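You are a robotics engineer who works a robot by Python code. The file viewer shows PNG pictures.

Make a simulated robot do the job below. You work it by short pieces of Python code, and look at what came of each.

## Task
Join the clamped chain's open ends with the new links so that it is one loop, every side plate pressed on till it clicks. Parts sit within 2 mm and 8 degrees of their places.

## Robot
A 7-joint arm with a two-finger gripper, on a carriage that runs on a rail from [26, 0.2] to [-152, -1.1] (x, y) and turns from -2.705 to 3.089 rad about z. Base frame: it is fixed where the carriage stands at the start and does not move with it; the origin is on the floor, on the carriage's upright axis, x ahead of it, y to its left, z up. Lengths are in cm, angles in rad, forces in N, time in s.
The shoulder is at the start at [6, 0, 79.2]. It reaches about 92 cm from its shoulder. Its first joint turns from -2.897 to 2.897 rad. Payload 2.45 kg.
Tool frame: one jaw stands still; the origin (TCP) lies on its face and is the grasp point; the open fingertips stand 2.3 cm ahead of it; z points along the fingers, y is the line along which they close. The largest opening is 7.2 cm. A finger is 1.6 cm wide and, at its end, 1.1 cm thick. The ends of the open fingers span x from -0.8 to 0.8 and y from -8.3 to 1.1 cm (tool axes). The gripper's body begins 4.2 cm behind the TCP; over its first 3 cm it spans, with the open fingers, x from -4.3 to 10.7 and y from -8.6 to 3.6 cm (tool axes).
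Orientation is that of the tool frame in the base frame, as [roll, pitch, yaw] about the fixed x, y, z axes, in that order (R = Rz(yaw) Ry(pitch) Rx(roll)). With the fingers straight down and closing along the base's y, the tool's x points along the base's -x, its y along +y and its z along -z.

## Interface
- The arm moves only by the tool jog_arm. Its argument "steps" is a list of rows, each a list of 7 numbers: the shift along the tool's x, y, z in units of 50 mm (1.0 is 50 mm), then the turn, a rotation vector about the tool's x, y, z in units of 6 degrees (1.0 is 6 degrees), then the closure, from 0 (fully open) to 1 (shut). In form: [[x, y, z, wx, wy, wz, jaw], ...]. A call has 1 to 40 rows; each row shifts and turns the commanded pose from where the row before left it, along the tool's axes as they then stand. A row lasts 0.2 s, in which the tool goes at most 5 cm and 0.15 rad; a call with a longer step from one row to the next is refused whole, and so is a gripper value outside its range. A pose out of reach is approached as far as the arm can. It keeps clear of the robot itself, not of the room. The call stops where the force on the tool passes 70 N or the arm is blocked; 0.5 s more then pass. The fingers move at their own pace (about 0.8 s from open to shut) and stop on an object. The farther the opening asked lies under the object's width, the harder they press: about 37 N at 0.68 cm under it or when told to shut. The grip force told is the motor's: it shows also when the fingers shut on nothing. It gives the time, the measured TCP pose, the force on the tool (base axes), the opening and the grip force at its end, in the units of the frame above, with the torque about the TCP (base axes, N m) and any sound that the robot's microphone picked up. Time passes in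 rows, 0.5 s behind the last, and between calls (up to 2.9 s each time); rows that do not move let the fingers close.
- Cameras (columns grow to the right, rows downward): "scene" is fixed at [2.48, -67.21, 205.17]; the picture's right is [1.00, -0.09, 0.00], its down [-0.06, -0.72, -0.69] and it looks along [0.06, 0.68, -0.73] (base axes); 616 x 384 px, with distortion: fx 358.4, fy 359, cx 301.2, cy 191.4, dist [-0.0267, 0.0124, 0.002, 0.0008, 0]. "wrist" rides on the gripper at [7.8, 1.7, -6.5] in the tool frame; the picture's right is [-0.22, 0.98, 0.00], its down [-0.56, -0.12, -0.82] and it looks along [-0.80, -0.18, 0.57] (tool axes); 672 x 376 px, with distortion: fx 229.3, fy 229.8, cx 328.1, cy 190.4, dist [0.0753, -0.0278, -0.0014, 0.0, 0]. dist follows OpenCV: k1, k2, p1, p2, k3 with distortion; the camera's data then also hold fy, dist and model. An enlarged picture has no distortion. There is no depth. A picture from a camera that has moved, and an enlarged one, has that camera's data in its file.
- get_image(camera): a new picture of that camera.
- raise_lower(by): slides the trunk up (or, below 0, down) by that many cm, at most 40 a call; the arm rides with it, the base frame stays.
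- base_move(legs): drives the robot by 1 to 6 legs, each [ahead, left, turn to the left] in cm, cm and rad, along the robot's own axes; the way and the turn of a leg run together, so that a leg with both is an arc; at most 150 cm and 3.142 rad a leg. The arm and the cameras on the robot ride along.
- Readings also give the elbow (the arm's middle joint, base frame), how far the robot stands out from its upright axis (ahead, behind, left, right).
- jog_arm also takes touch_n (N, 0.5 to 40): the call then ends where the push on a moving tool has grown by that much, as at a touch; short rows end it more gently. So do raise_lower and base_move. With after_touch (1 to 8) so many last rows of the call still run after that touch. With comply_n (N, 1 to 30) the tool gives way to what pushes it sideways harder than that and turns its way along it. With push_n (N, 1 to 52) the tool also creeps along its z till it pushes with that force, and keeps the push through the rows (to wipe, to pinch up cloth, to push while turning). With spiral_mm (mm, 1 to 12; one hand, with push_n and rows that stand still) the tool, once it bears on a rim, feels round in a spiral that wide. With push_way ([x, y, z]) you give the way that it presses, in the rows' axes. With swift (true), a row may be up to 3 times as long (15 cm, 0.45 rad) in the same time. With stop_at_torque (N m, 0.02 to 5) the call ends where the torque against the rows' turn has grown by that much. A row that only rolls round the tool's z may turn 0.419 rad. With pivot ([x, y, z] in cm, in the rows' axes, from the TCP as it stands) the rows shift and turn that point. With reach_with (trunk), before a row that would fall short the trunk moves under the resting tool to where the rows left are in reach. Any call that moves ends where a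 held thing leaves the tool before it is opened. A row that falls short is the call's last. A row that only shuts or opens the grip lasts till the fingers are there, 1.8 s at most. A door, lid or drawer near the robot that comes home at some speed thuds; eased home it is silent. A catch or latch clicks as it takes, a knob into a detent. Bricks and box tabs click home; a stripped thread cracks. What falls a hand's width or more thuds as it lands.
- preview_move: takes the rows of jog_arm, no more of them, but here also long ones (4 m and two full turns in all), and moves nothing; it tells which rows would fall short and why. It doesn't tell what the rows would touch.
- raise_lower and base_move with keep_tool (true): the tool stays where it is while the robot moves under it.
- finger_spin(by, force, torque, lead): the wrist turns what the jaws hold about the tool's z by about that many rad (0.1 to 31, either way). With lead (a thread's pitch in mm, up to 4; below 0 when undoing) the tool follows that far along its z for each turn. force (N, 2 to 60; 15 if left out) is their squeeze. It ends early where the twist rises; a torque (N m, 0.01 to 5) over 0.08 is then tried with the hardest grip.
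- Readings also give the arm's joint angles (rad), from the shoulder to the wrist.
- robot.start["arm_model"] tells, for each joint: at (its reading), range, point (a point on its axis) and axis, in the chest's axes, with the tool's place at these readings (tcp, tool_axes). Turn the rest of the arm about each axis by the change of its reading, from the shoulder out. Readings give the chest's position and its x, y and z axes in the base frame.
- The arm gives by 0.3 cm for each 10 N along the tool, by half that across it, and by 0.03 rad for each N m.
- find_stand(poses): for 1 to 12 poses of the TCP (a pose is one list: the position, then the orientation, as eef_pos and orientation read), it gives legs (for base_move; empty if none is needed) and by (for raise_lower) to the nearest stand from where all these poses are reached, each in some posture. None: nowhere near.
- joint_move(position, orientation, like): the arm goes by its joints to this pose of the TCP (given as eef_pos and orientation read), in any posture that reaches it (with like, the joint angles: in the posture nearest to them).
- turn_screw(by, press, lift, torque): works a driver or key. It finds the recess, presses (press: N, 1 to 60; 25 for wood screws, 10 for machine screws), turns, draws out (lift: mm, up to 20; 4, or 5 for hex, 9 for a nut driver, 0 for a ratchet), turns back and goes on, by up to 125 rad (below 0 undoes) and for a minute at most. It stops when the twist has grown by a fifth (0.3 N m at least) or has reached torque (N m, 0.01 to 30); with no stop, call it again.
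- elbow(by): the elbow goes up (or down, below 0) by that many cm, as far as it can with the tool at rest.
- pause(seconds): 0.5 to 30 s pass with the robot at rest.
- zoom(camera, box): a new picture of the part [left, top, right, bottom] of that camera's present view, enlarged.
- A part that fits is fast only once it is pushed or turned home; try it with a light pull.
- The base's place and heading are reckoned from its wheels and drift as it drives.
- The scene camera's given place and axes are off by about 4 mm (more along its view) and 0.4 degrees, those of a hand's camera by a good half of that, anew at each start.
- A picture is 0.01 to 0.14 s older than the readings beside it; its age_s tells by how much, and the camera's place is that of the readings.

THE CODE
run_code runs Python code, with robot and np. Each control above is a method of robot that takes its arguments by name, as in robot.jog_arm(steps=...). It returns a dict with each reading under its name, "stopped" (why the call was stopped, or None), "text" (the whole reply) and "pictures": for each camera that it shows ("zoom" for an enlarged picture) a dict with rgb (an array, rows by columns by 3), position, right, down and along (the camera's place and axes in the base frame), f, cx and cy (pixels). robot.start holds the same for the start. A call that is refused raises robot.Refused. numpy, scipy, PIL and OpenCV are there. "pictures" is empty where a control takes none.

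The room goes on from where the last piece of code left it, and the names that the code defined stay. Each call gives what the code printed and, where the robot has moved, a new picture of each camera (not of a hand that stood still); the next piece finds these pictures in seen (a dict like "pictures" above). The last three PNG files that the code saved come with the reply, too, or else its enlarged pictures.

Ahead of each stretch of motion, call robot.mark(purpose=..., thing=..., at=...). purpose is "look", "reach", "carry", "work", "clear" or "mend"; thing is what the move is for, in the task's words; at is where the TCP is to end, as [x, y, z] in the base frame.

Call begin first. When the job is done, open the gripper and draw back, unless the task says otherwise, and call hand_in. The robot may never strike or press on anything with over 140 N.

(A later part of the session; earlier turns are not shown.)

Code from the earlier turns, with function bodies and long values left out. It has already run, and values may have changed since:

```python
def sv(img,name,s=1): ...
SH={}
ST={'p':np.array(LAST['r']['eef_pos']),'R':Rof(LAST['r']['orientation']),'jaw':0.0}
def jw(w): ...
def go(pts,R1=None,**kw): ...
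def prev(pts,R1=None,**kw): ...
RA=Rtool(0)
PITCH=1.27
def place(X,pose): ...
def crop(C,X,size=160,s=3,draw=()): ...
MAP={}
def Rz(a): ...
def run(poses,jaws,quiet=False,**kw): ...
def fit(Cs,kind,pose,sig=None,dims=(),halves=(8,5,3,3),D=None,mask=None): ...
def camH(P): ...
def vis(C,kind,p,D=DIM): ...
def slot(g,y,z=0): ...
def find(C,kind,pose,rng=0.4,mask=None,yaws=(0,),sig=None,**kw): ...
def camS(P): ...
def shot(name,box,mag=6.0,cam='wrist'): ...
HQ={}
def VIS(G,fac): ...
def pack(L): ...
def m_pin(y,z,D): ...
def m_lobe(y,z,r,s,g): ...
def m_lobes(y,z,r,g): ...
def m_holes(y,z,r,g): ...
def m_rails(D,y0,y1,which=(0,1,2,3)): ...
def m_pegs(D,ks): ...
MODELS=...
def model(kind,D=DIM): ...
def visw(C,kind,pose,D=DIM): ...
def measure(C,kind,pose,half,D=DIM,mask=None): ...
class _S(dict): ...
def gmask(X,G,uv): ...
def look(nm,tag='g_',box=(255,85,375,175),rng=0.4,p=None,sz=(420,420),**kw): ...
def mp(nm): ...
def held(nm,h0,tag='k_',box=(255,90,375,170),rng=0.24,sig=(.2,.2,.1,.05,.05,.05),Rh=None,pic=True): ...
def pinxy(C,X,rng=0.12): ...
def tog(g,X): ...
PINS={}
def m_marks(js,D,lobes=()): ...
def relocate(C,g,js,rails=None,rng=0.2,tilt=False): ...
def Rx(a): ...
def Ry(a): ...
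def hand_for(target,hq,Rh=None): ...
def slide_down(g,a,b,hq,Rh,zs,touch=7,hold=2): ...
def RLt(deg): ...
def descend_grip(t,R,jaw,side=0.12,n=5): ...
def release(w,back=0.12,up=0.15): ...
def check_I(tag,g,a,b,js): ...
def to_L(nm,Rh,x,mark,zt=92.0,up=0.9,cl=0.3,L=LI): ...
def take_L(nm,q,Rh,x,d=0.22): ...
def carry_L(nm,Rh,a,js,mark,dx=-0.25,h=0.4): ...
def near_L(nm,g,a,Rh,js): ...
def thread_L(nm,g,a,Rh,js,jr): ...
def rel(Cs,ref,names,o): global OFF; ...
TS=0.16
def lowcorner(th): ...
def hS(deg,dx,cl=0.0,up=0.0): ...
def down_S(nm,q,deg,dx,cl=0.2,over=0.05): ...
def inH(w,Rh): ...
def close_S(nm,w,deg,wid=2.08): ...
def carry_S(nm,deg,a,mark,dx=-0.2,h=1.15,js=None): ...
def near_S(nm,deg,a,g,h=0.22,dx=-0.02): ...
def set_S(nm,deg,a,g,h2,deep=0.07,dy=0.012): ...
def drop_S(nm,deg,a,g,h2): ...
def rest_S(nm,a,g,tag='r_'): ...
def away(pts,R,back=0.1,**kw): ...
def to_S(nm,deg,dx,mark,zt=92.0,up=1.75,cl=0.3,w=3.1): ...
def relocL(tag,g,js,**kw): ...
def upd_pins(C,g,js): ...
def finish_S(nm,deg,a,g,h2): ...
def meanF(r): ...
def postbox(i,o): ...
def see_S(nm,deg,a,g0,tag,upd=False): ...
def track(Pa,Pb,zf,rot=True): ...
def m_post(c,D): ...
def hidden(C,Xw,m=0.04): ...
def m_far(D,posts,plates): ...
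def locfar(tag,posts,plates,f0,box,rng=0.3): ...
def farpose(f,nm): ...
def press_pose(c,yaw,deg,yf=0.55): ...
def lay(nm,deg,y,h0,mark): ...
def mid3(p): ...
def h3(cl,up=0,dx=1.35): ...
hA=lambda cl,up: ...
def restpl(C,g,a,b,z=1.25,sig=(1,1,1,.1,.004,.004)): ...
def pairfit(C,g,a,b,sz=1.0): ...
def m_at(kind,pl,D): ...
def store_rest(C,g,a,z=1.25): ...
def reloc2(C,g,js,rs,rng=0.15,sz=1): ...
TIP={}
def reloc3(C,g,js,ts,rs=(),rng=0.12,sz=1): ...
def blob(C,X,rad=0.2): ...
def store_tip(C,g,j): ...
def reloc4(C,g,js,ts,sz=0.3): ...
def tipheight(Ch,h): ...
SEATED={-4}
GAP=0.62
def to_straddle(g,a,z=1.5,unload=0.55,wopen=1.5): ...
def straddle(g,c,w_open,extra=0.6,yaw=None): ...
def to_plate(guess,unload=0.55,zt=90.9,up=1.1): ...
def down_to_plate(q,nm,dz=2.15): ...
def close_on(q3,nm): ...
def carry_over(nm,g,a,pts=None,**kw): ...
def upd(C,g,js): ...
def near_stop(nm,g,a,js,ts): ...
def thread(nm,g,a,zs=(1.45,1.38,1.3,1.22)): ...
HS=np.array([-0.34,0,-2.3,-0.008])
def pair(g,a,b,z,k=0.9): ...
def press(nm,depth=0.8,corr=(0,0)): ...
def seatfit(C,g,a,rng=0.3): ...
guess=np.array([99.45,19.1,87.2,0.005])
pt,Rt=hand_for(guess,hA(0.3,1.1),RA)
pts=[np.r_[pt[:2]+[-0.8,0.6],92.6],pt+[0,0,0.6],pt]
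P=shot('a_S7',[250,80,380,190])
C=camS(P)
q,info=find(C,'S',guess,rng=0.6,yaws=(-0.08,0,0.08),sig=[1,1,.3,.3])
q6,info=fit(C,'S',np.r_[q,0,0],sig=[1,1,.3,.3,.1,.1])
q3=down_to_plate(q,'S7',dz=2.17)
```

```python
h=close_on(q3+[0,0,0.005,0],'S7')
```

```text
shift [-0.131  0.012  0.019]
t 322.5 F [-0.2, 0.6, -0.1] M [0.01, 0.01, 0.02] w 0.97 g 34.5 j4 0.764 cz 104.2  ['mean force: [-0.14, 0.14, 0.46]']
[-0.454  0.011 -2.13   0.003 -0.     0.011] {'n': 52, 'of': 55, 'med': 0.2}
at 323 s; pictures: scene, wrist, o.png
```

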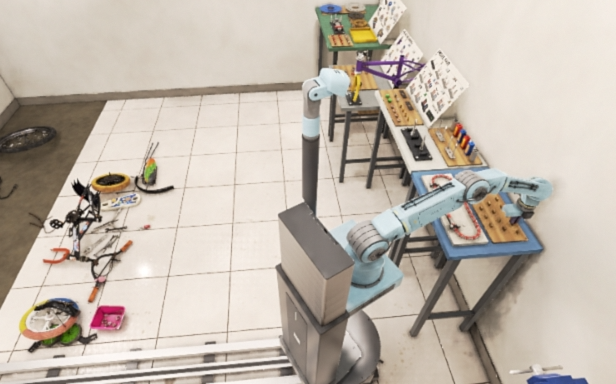

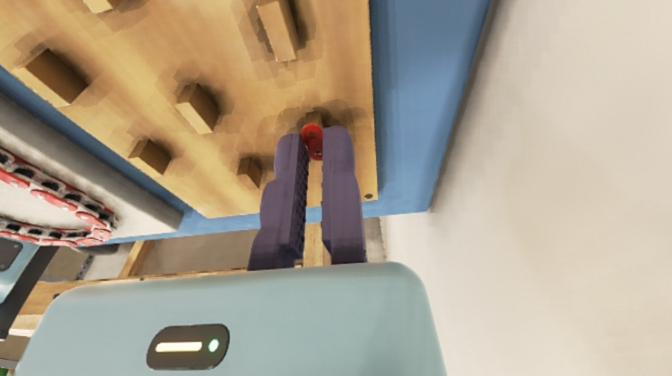

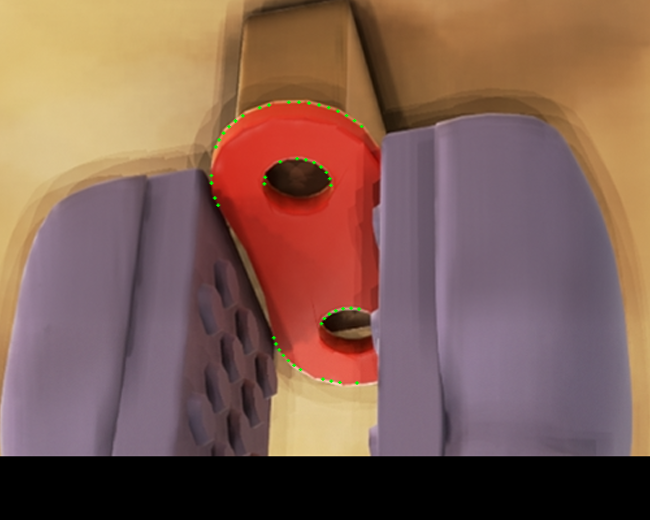

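```python
HQ['S7']=np.array([-0.463,-0.02,-2.165,-0.002])
gA=np.array([73.50,30.74,86.52,0.009])
pt,Rt=hand_for(pair(gA,-8,-7,1.21+TS+2.5),HQ['S7'],RA)
C=carry_over('S7',gA,-8,pts=[np.r_[ST['p'][:2],pt[2]+0.5],pt+[0.5,0,0.5],pt])
MODELS['M']=lambda D:m_marks([-8,-7,-6,-5,-4],D)
sv(crop(C,slot(gA,-7.3,1.1)[:3],(700,1000),1.0,[(place(model('M')[0],gA),(0,0,255))]),'o.png')
```

```text
t 326.0 F [0.3, -0.4, 0.0] M [0.02, 0.01, 0.01] w 0.97 g 35.0 j4 1.972 cz 104.06  
held [-0.449  0.027 -2.113 -0.002 -0.001  0.004] {'n': 50, 'of': 54, 'med': 0.23}
at 326 s; pictures: scene, wrist, o.png
```

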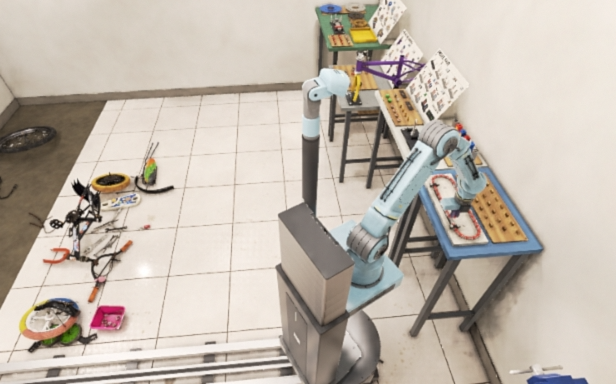

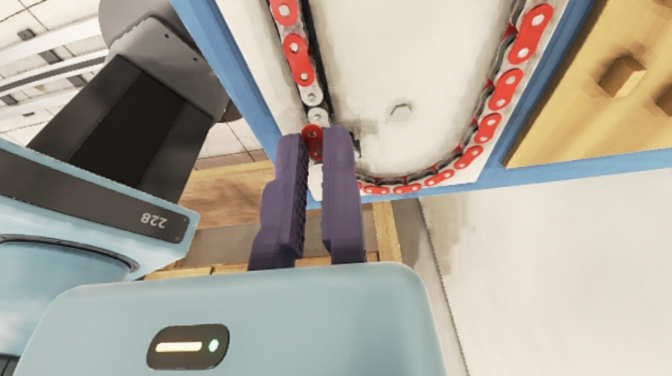

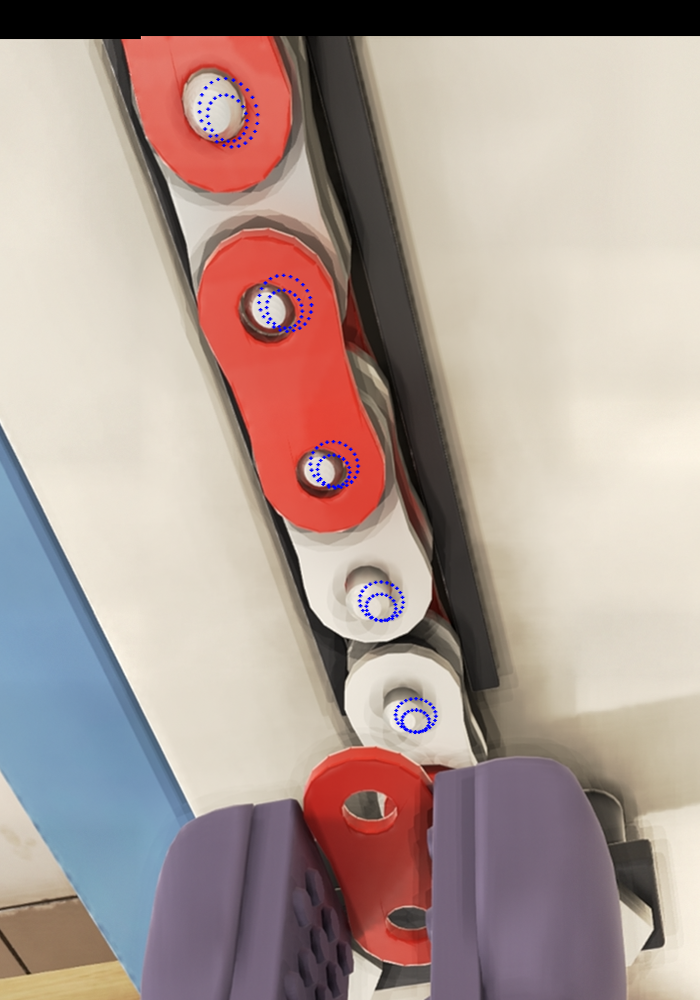

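```python
g1=gA+[-0.1,0,0,0]
for it in range(2):
    for j in (-6,-5): store_tip(C,g1,j)
    sp=np.linalg.norm(TIP[-6]-TIP[-5]);dz=(C['position'][2]-g1[2]-1.208)*(1-PITCH/sp);print(sp,dz)
    if it==0:
        Xm=place(np.array([(TIP[-6]+TIP[-5])/2]),g1)[0];sh=(Xm-C['position'])*dz/(Xm[2]-C['position'][2]);g1[:3]+=sh
print(g1)
qr,info=restpl(C,g1,-6,-5);print(qr,info,tog(g1,qr[:3]))
for j in (-8,-7,-4):
    X,info=pinxy(C,place(np.array([PINS[j]]),g1)[0]);print(j,tog(g1,X),PINS[j],info)
qp,info=pairfit(C,g1,-8,-7,sz=0.001);print(qp,info,tog(g1,qp[:3]))
qp2,info=fit(C,'Q',qp,sig=[1,1,1,.2]);print(qp2,info,tog(g1,qp2[:3]))
sv(crop(C,slot(g1,-8.9,1.1)[:3],(200,260),3.2,[(place(model('Q')[0],qp),(0,0,255))]),'o.png')
```

```text
tip -6 [-0.056 -6.946  1.208] [-0.039 -6.967  1.12 ]
tip -5 [-0.051 -5.678  1.208] [-0.033 -5.7    1.12 ]
1.2677105663866304 -0.01974214555422534
tip -6 [-0.056 -6.947  1.208] [-0.039 -6.967  1.12 ]
tip -5 [-0.051 -5.677  1.208] [-0.033 -5.7    1.12 ]
1.2700000321707232 2.7741319140774014e-07
[73.396 30.731 86.5    0.009]
[73.41  24.42  87.749  0.027 -0.001  0.   ] {'n': 58, 'of': 69, 'med': 0.54} [-0.043 -6.311  1.249]
-8 [-0.026 -9.523  1.12 ] [ 0.001 -9.53   1.12 ] {'n': 16, 'of': 19, 'med': 0.23}
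-7 [-0.02  -8.254  1.12 ] [ 0.005 -8.263  1.12 ] {'n': 15, 'of': 16, 'med': 0.14}
-4 [-0.014 -4.418  1.12 ] [-0.02  -4.472  1.12 ] {'n': 17, 'of': 20, 'med': 0.18}
[73.453 21.842 87.62   0.004] {'n': 31, 'of': 36, 'med': 0.18} [-0.023 -8.888  1.12 ]
[73.448 21.829 87.6    0.004] {'n': 32, 'of': 35, 'med': 0.18} [-0.028 -8.902  1.1  ]
at 326 s; pictures: o.png
```

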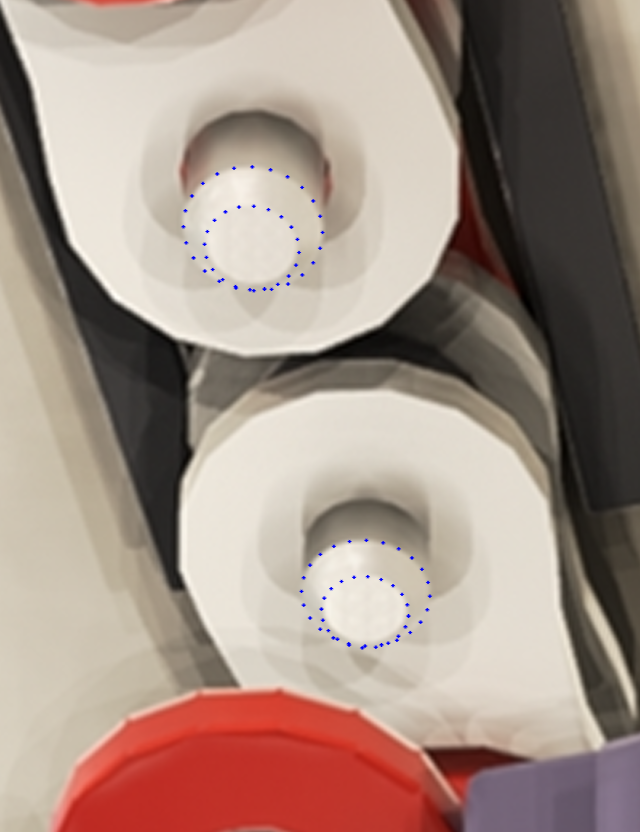

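```python
upd(C,g1,(-8,-7,-4));store_rest(C,g1,-6)
HQ['S7']=np.array([-0.459,-0.007,-2.15,-0.002])
C,g2=near_stop('S7',g1+[0,0,0.05,0],-8,[-4],[-6,-5])
print(reloc2(C,g2,[],[-6]),reloc4(C,g2,[],[-6,-5]))
```

```text
-8 [ 0.001 -9.53   1.12 ] -> [-0.026 -9.523  1.12 ] {'n': 16, 'of': 19, 'med': 0.23}
-7 [ 0.005 -8.263  1.12 ] -> [-0.02  -8.254  1.12 ] {'n': 15, 'of': 16, 'med': 0.14}
-4 [-0.02  -4.472  1.12 ] -> [-0.014 -4.418  1.12 ] {'n': 17, 'of': 20, 'med': 0.18}
rest -6 [-0.042 -6.31   1.249  0.02  -0.001  0.007] {'n': 55, 'of': 64, 'med': 0.4}
t 327.4 F [0.0, -0.3, 0.7] M [-0.03, -0.05, -0.03] w 0.97 g 34.6 j4 1.984 cz 104.06  
[73.353 30.67  86.47   0.008] [-0.16 -0.02  0.07 -0.14  0.12  0.15] [-0.042 -0.06  -0.08  -0.001]
(array([73.359, 30.675, 86.48 ,  0.008]), {'n': 59, 'of': 69, 'med': 0.48}) (array([73.357, 30.68 , 86.485,  0.008]), array([ 0.01, -0.01, -0.01,  0.01]))
at 327 s; pictures: scene, wrist, o.png
```

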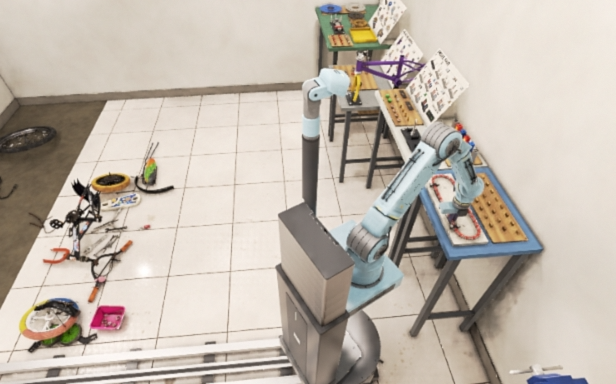

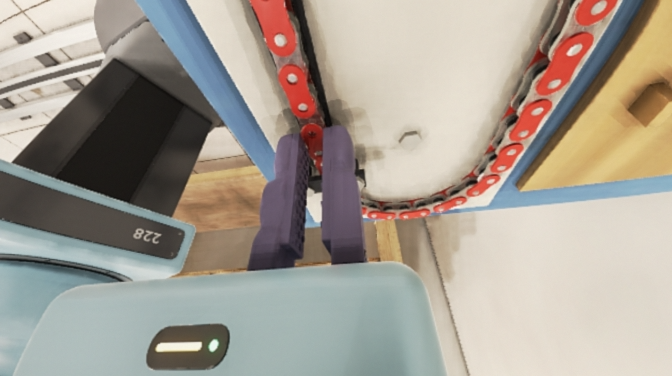

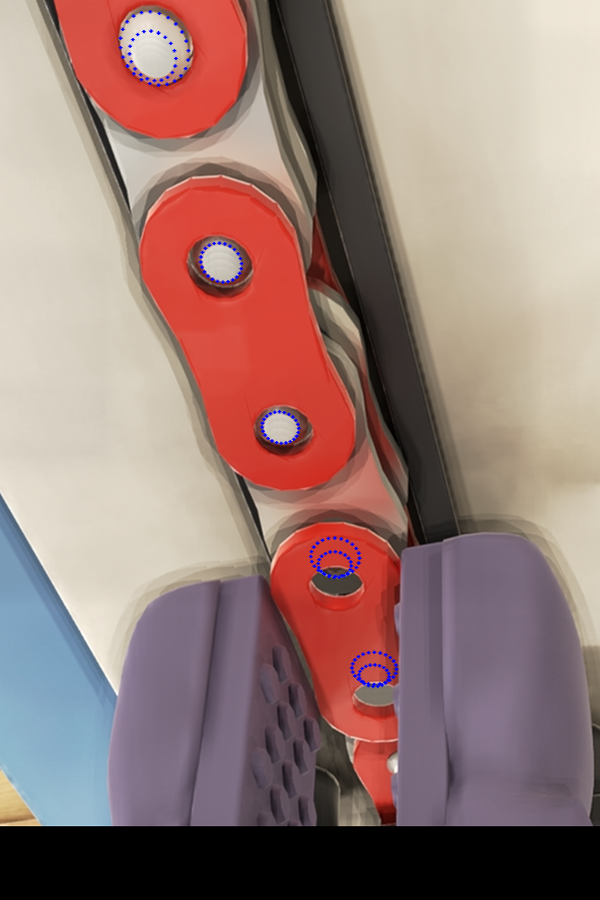

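```python
g3=np.array([73.362,30.688,86.48,0.008])
C=thread('S7',g3,-8,zs=(1.47,1.39,1.3,1.22))
print(reloc4(C,g3,[-4],[-6,-5]))
```

```text
first [-0.043 -0.043 -0.07 ]
t 328.7 F [0.4, 0.3, 0.6] M [-0.02, 0.03, -0.01] w 0.97 g 35.2 j4 1.986 cz 104.06  ['mean force: [-0.45, -0.15, 0.31]']
(array([73.347, 30.657, 86.439,  0.007]), array([-0.18, -0.  ,  0.  , -0.09,  0.2 ,  0.09]))
at 329 s; pictures: scene, wrist, o.png
```

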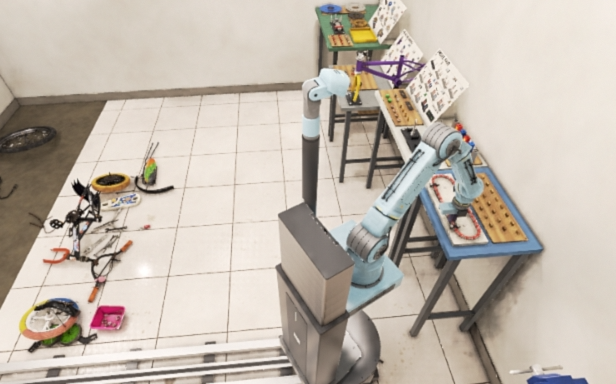

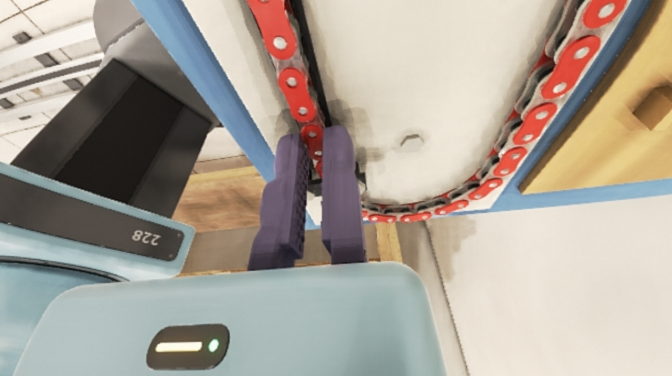

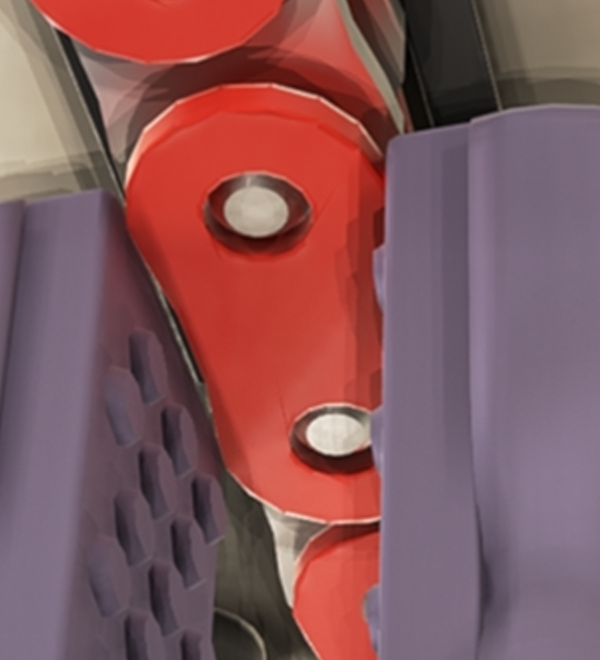

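```python
C=press('S7',0.82,(0,0))
print(reloc4(C,g3-[0.06,0.03,0.65,0],[-4],[-6,-5]))
```

```text
t 330.2 F [-0.3, 0.3, 18.1] M [-0.11, 0.11, -0.01] w 0.97 g 35.3 j4 1.986 cz 104.1  ['mean force: [1.04, -0.11, 19.06]']
[-0.46  -0.002 -2.15  -0.002 -0.01   0.004] {'n': 37, 'of': 41, 'med': 0.22}
(array([73.293, 30.67 , 85.781,  0.007]), array([-0.19, -0.01, -0.04, -0.1 ,  0.24,  0.1 ]))
at 330 s; pictures: scene, wrist, o.png
```

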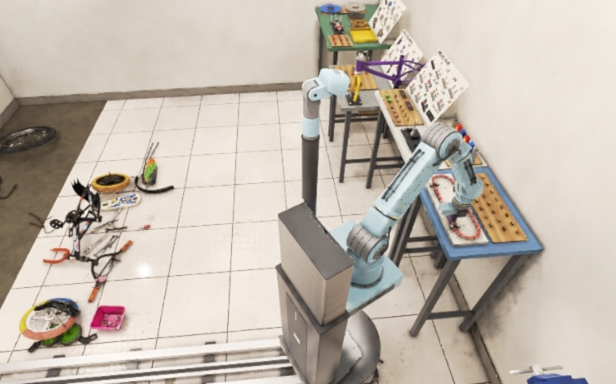

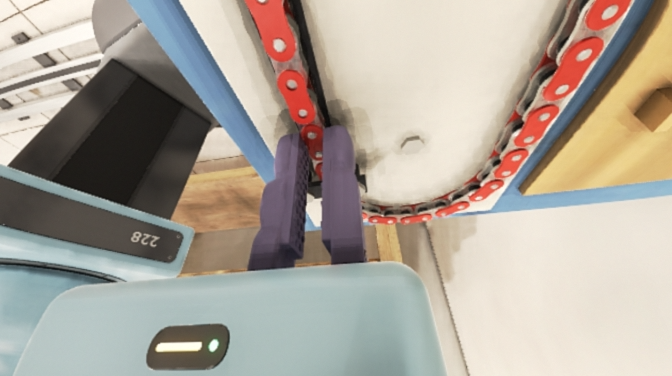

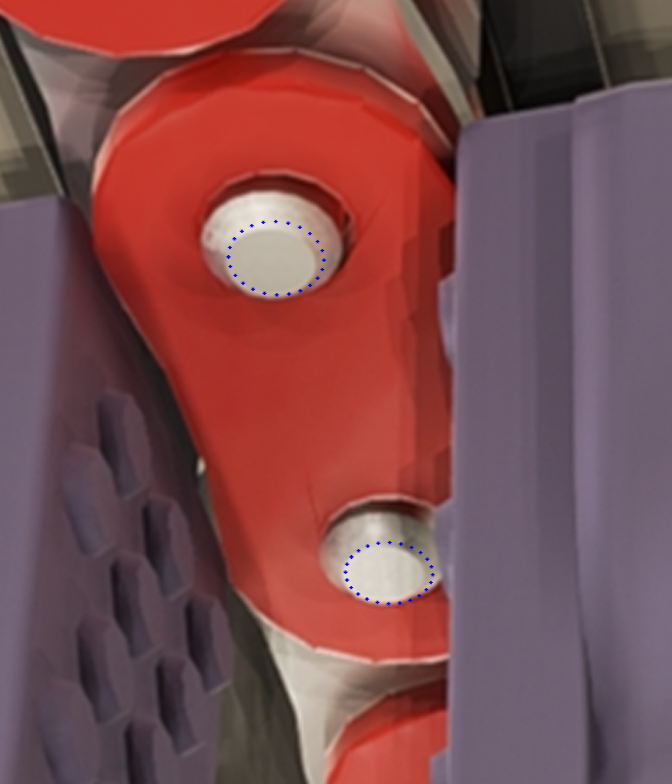

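```python
s=ST['p'].copy();R=ST['R'].copy()
gA=np.array([73.35,30.665,86.46,0.007])
pt,Rt=hand_for(pair(gA,-8,-7,1.5,0.5),HS,RA);print(pt,s)
robot.mark(purpose='mend',thing='side plate',at=pt.tolist())
p0=s+[0.04,0,0.66]
poses=[(s+[0.02,0,0.36],R),(p0,R),(p0,R),(p0+[0.07,0,0.05],R),(p0+[0.07,0,0.35],R),(np.r_[p0[:2]+[0.02,0],pt[2]+0.08],R),(pt+[0,0,0.04],R),(pt,R),(pt,R)]
jaws=[1,1,jw(1.4),jw(1.4),jw(1.4),jw(1.4),jw(GAP),jw(GAP),jw(GAP)]
r=run(poses,jaws)
P=shot('a_s-8',[235,0,385,175]);C=camS(P);Ch=camH(P)
g6,res=reloc4(C,gA,[-4],[-6,-5]);print(g6,res,g6-gA)
sv(np.hstack([seatfit(C,g6,-8,rng=0.15),crop(C,slot(g6,-7.6,1.1)[:3],(330,450),2.6/1.5)[:780]]),'o.png')
```

```text
[73.729 21.781 90.26 ] [73.819 21.809 89.03 ]
t 332.3 F [0.2, 0.3, -0.1] M [-0.02, 0.02, 0.01] w 0.69 g 0.0 j4 1.99 cz 104.04  
[73.356 30.65  86.441  0.007] [ 0.02 -0.    0.02  0.   -0.05  0.  ] [ 0.006 -0.015 -0.019  0.   ]
-8 [73.364 21.707 87.431  0.006 -0.022 -0.002] {'n': 43, 'of': 46, 'med': 0.29} [-0.054 -8.944  0.989]
at 332 s; pictures: scene, wrist, o.png
```

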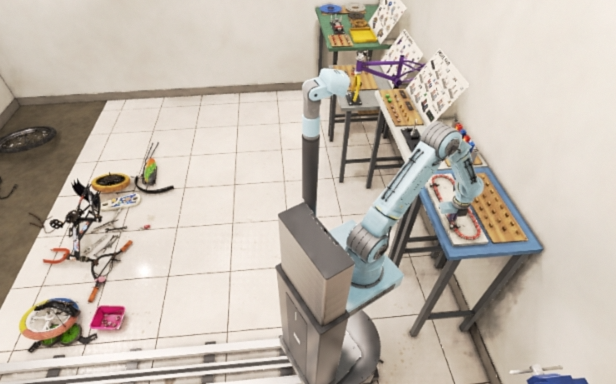

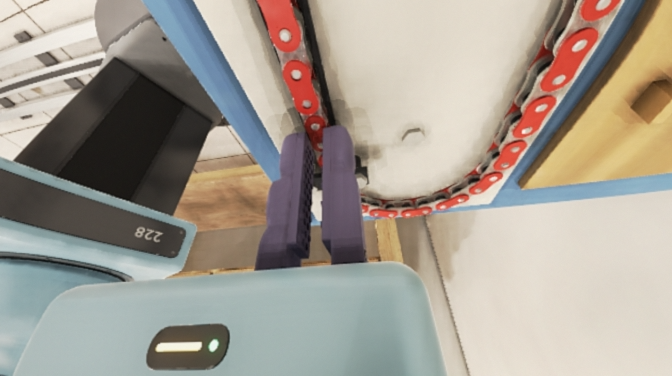

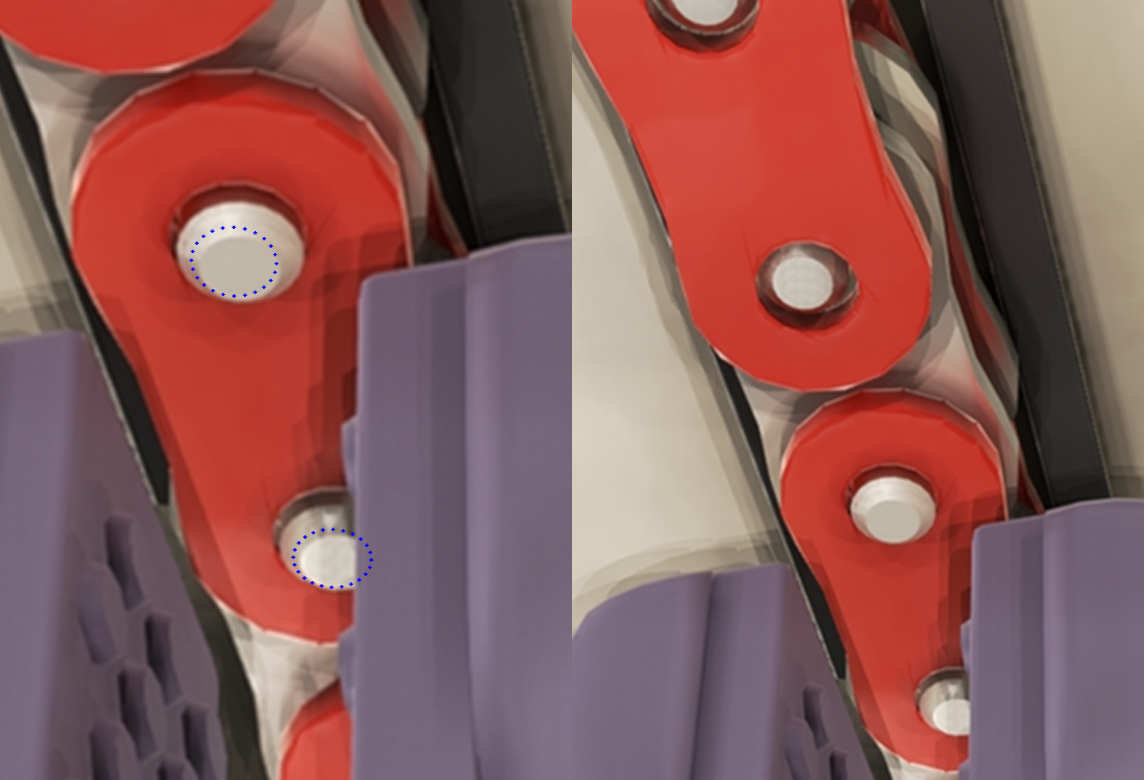

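```python
r=straddle(g6,(-0.03,-8.87),0.69,extra=0.68)
P=shot('a_p-8',[235,0,385,175]);C=camS(P);Ch=camH(P)
print(reloc4(C,g6-[0.05,0,0.66,0],[-4],[-6,-5]))
sv(crop(Ch,[-0.35,0,-2.3],(300,330),2.4),'o.png')
```

```text
first step [-0.001  0.001 -0.139]
t 334.2 F [1.5, -0.1, 20.8] M [-0.04, 0.07, -0.05] w 0.69 g 0.0 j4 1.991 cz 104.05  ['mean force: [0.63, -0.33, 20.26]', 'heard: snap']
(array([73.275, 30.665, 85.731,  0.007]), array([ 0.01, -0.08, -0.1 , -0.08,  0.07,  0.17]))
at 334 s; pictures: scene, wrist, o.png
```

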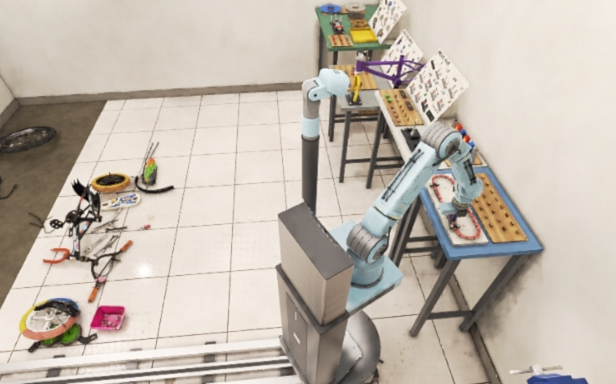

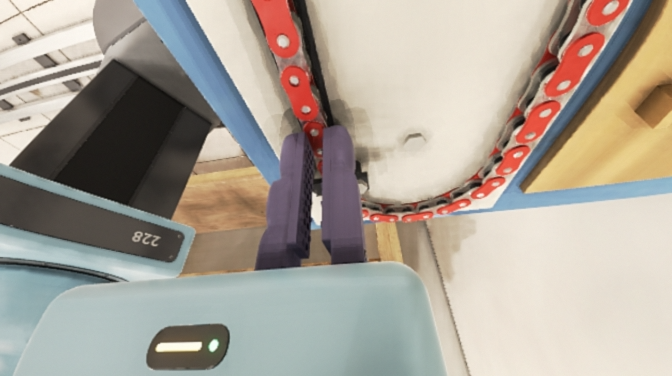

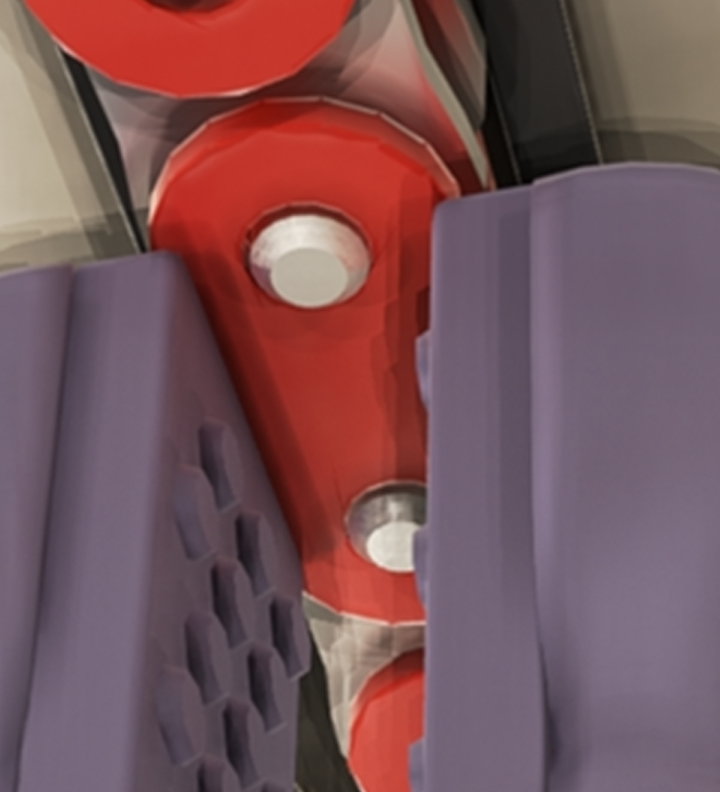

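```python
SEATED.add(-8)
for j in (-6,-5): PINS[j]=TIP[j]-[0,0,0.088]
gA=np.array([73.355,30.655,86.45,0.007])
pt,Rt=hand_for(pair(gA,-6,-5,1.55,0.5),HS,RA)
robot.mark(purpose='reach',thing='side plate',at=pt.tolist())
zt=pt[2]+0.45
r=go([np.r_[ST['p'][:2]+[0.06,0],zt],np.r_[pt[:2],zt],pt],Rt,rad=0.5,n=8)
P=shot('a_s-6',[235,0,385,175]);C=camS(P);Ch=camH(P)
g6,res=reloc4(C,gA,[-4],[-5]);print(g6,res,g6-gA)
print(reloc4(C,gA,[],[-6,-5],sz=0.05), reloc2(C,gA,[-4],[-6]))
MODELS['M']=lambda D:m_marks([-6,-5,-4],D)
sv(crop(C,slot(g6,-5.2,1.1)[:3],(400,600),1.5,[(place(model('M')[0],g6),(0,0,255))]),'o.png')
```

```text
t 336.1 F [-0.3, 0.7, 0.2] M [0.01, 0.0, -0.03] w 0.69 g 0.1 j4 1.948 cz 104.18  
[73.255 30.53  86.329  0.007] [ 0.01 -0.02 -0.02  0.03] [-0.1   -0.125 -0.121  0.   ]
(array([73.295, 30.661, 86.494,  0.007]), array([-0.2 , -0.31,  0.19,  0.25])) (array([73.265, 30.544, 86.344,  0.005]), {'n': 59, 'of': 67, 'med': 0.3})
at 336 s; pictures: scene, wrist, o.png
```

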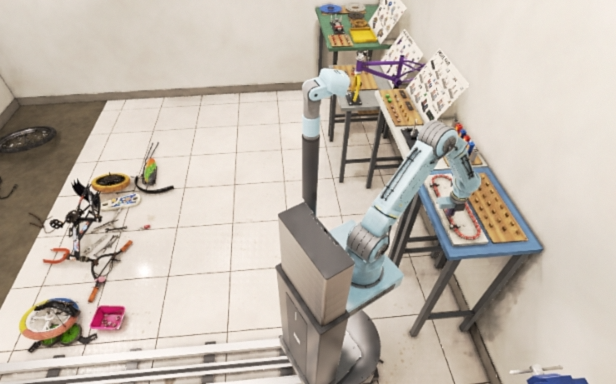

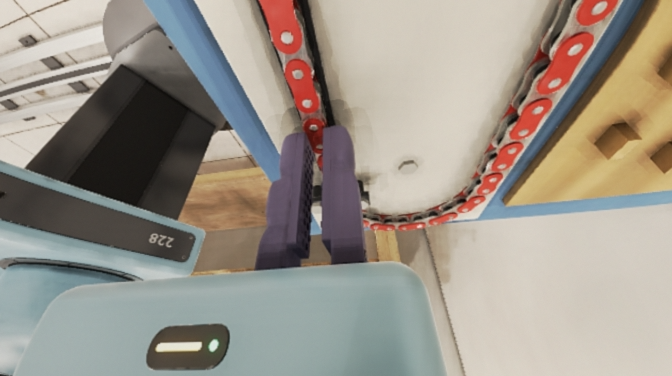

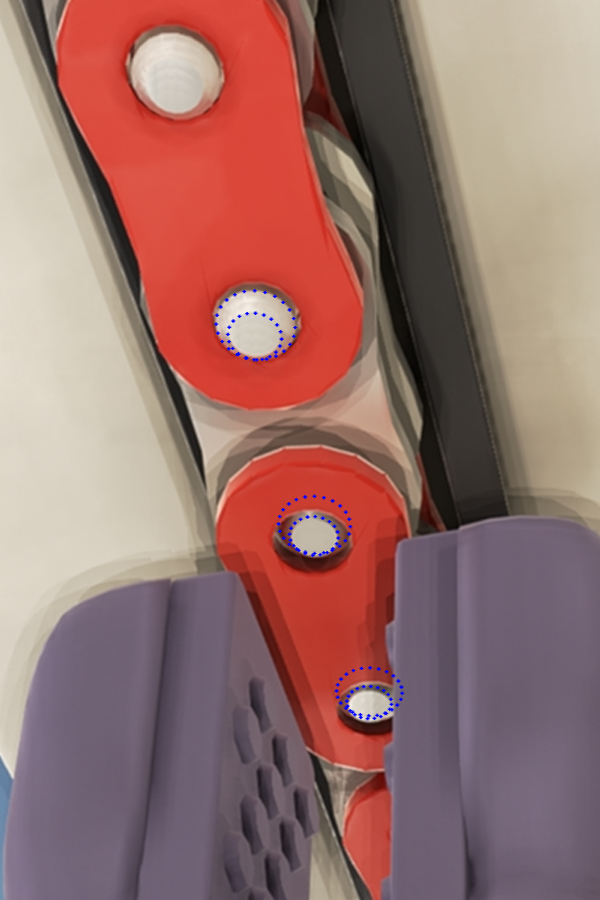

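```python
g6=np.array([73.285,30.58,86.37,0.007])
r=straddle(g6,(TIP[-6]+TIP[-5])/2,0.69,extra=0.6)
P=shot('a_p-6',[235,0,385,175]);C=camS(P);Ch=camH(P)
sv(crop(Ch,[-0.35,0,-2.3],(300,330),2.4),'o.png')
```

```text
first step [-0.07  -0.075 -0.25 ]
t 338.0 F [-0.3, -0.1, 16.9] M [-0.02, 0.04, 0.02] w 0.69 g 0.0 j4 1.955 cz 104.16  ['mean force: [0.66, -0.25, 17.64]', 'heard: snap']
at 338 s; pictures: scene, wrist, o.png
```

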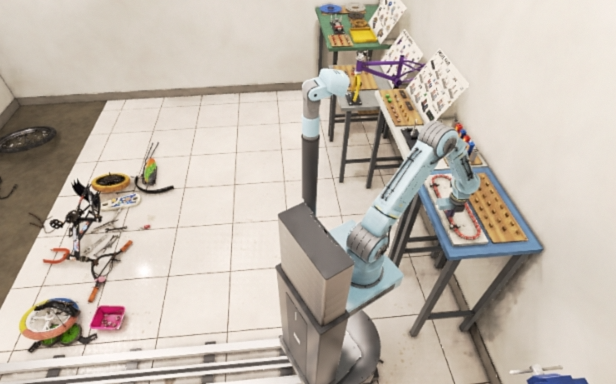

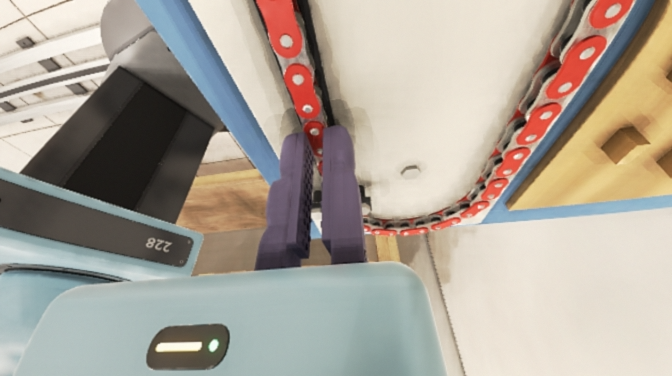

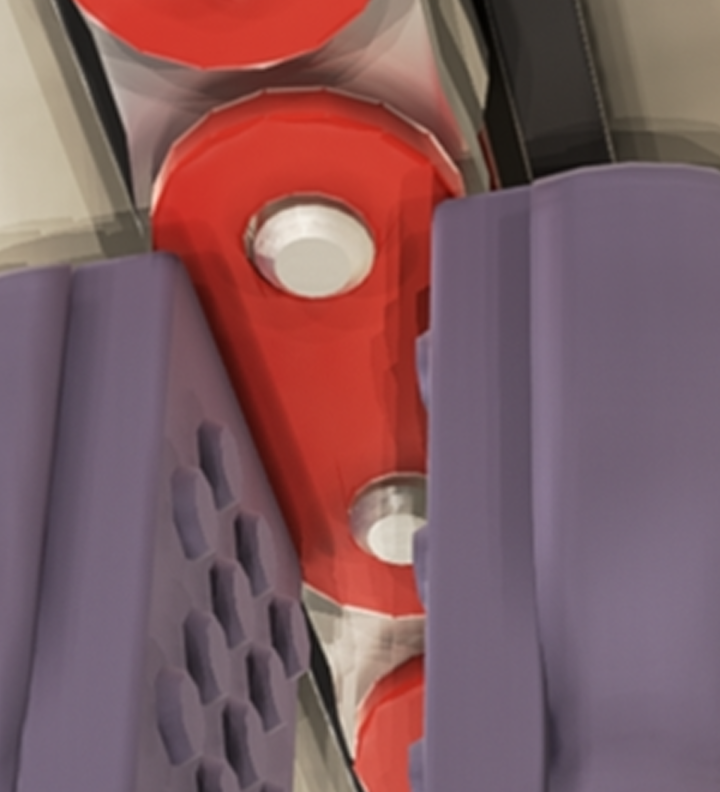

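```python
SEATED.add(-6)
s=ST['p'].copy();end=np.array([67.0,39.0,100.0])
pts=[s+[0.05,0,4.5],end]
print(prev(pts,RA,rad=2.2))
robot.mark(purpose='clear',thing='chain',at=end.tolist())
r=go(pts,RA,rad=2.2,jaw=0.0,jspan=(0.25,1))
print(r['text'])
```

```text
every row is in reach
t 340.9 F [-0.4, 0.3, -0.8] M [-0.01, 0.01, -0.02] w 7.18 g 0.0 j4 1.763 cz 104.09  
time_s: 340.9
eef_pos: [66.72, 38.92, 100.32]
orientation: [3.139, 0.0, 1.571]
wrist_force: [-0.4, 0.3, -0.8]
moment: [-0.01, 0.01, -0.02]
gripper_width: 7.18
grasp_force: 0.0
joint angles: [-0.562, 0.555, -0.34, 1.763, -0.037, 1.007, 1.888]
elbow: [44.51, 23.19, 136.96]
joints allow a turn about the tool's z of: [2.967, -5.585]
trunk travel left (down, up): [-52.5, 6.5]
robot x, y, heading: [25.92, 0.41, 0.472]
stands out: [62.0, 183.2, 99.6, 21.8]
chest position: [25.62, 0.14, 104.09]
chest axes: [[0.8915, 0.4529, 0.0], [-0.4529, 0.8915, 0.0], [0.0, 0.0, 1.0]]
at 341 s; pictures: scene, wrist
```

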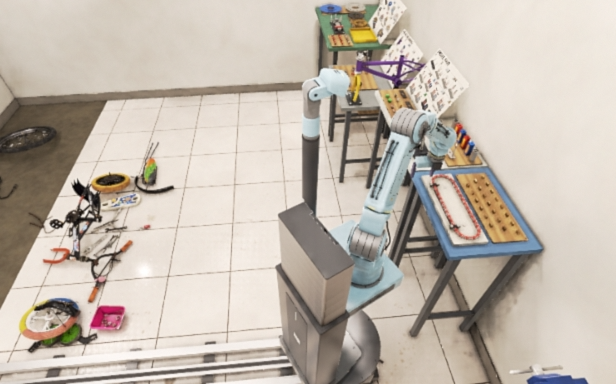

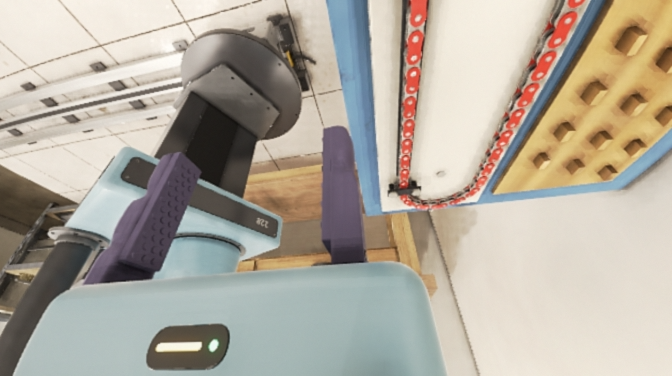

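```python
P=shot('fin',[365,0,470,215]);C=camS(P)
im=P['rgb'];print(im.shape)
from PIL import Image
h_=im.shape[0]
Image.fromarray(np.ascontiguousarray(np.rot90(im[:,60:480]))).resize((int(h_*1.2),int(420*1.2)),Image.LANCZOS).save('fin1.png')
z=robot.zoom(camera='scene',box=[405,160,555,254])['pictures']['zoom']['rgb']
Image.fromarray(z).resize((z.shape[1]*2,z.shape[0]*2),Image.LANCZOS).save('fin2.png')
gF=np.array([73.40,30.70,86.5,0.008]);ims=[]
for a in (6,4,2,0,-2,-4,-6,-8):
    ims.append(crop(C,pair(gF,a,a+1,1.1)[:3],(150,230),2.0))
Image.fromarray(np.vstack([np.hstack(ims[:4]),np.hstack(ims[4:])])).save('fin3.png')
```

```text
(1241, 665, 3)
at 341 s; pictures: fin1.png, fin2.png, fin3.png
```

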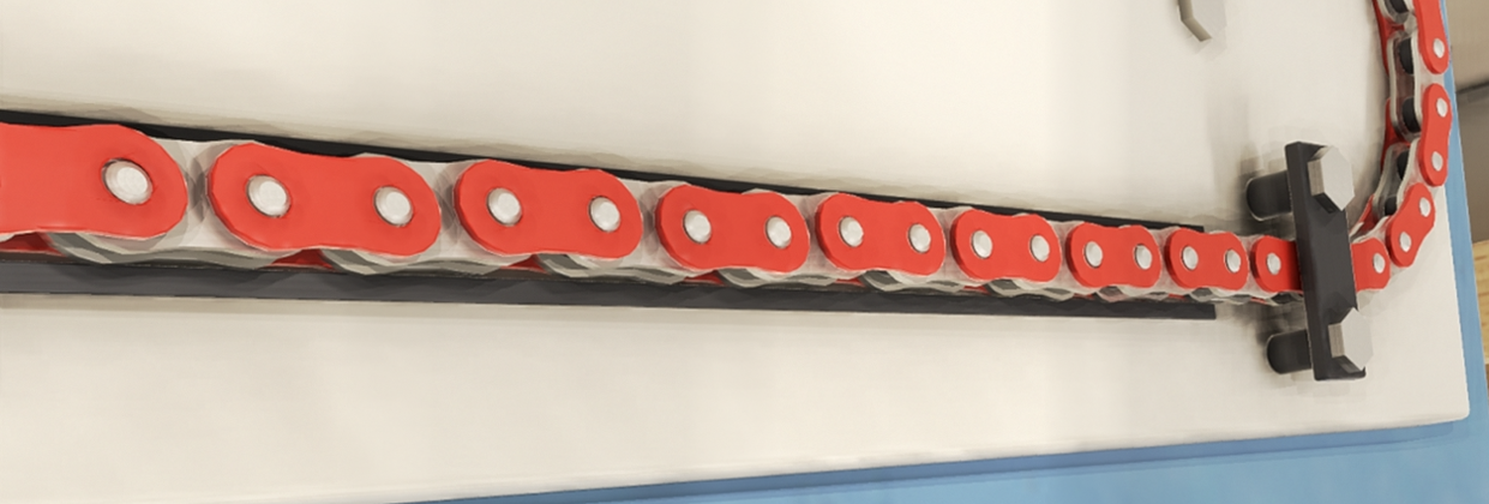

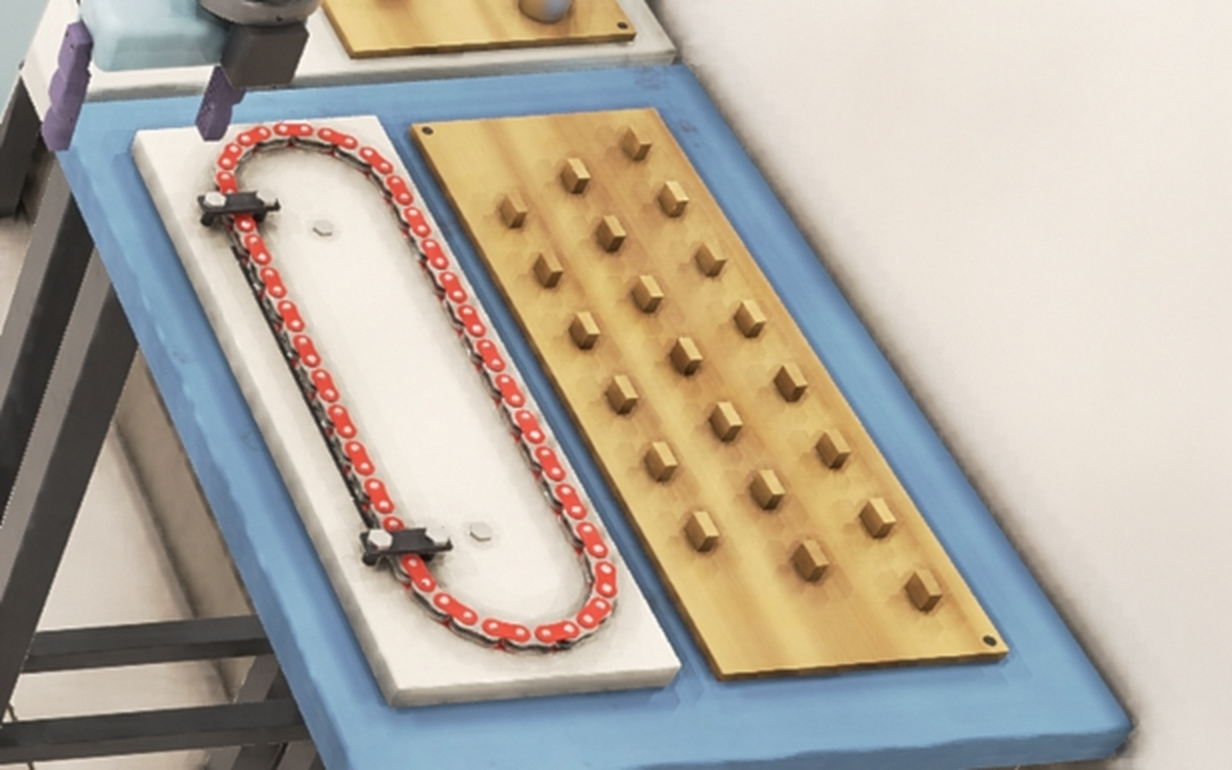

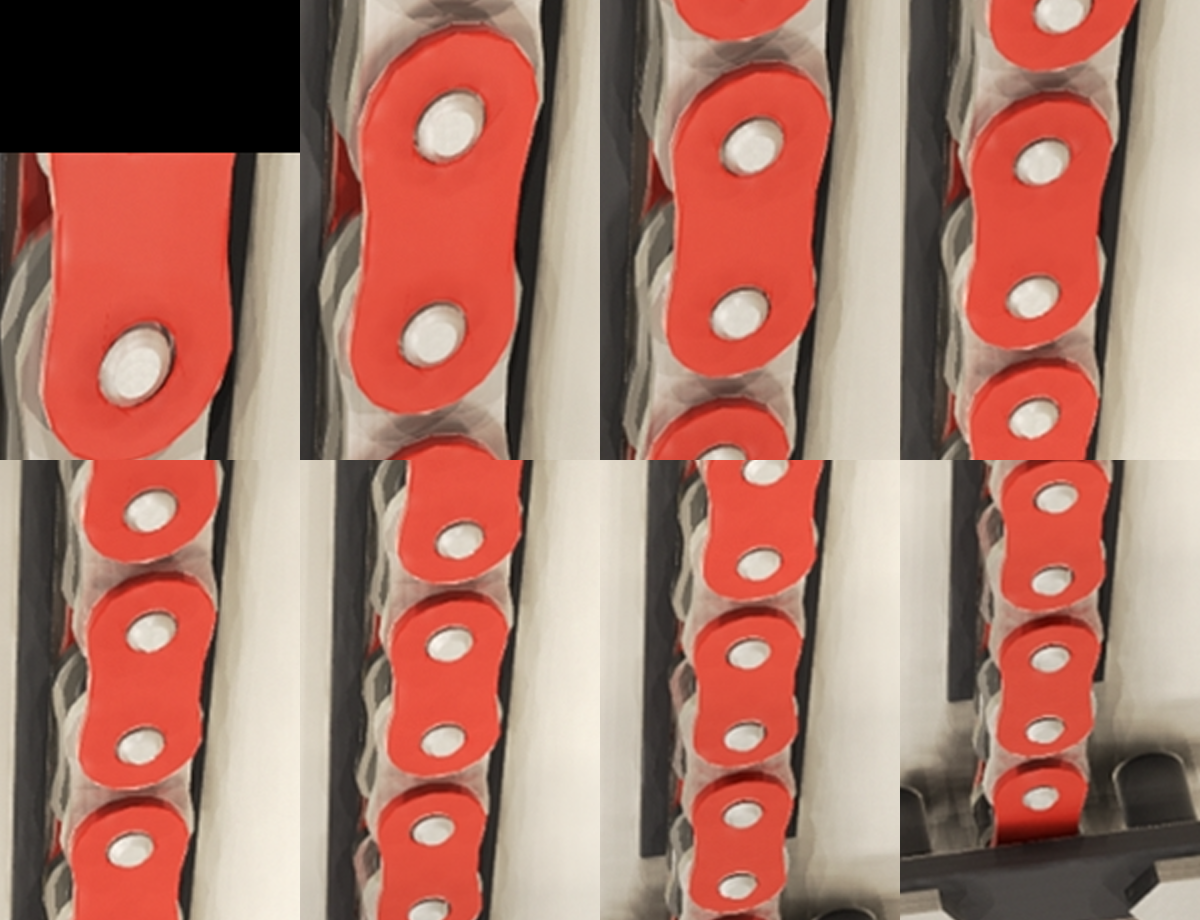

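Request:
hand_in()

```text
Handed in.
```

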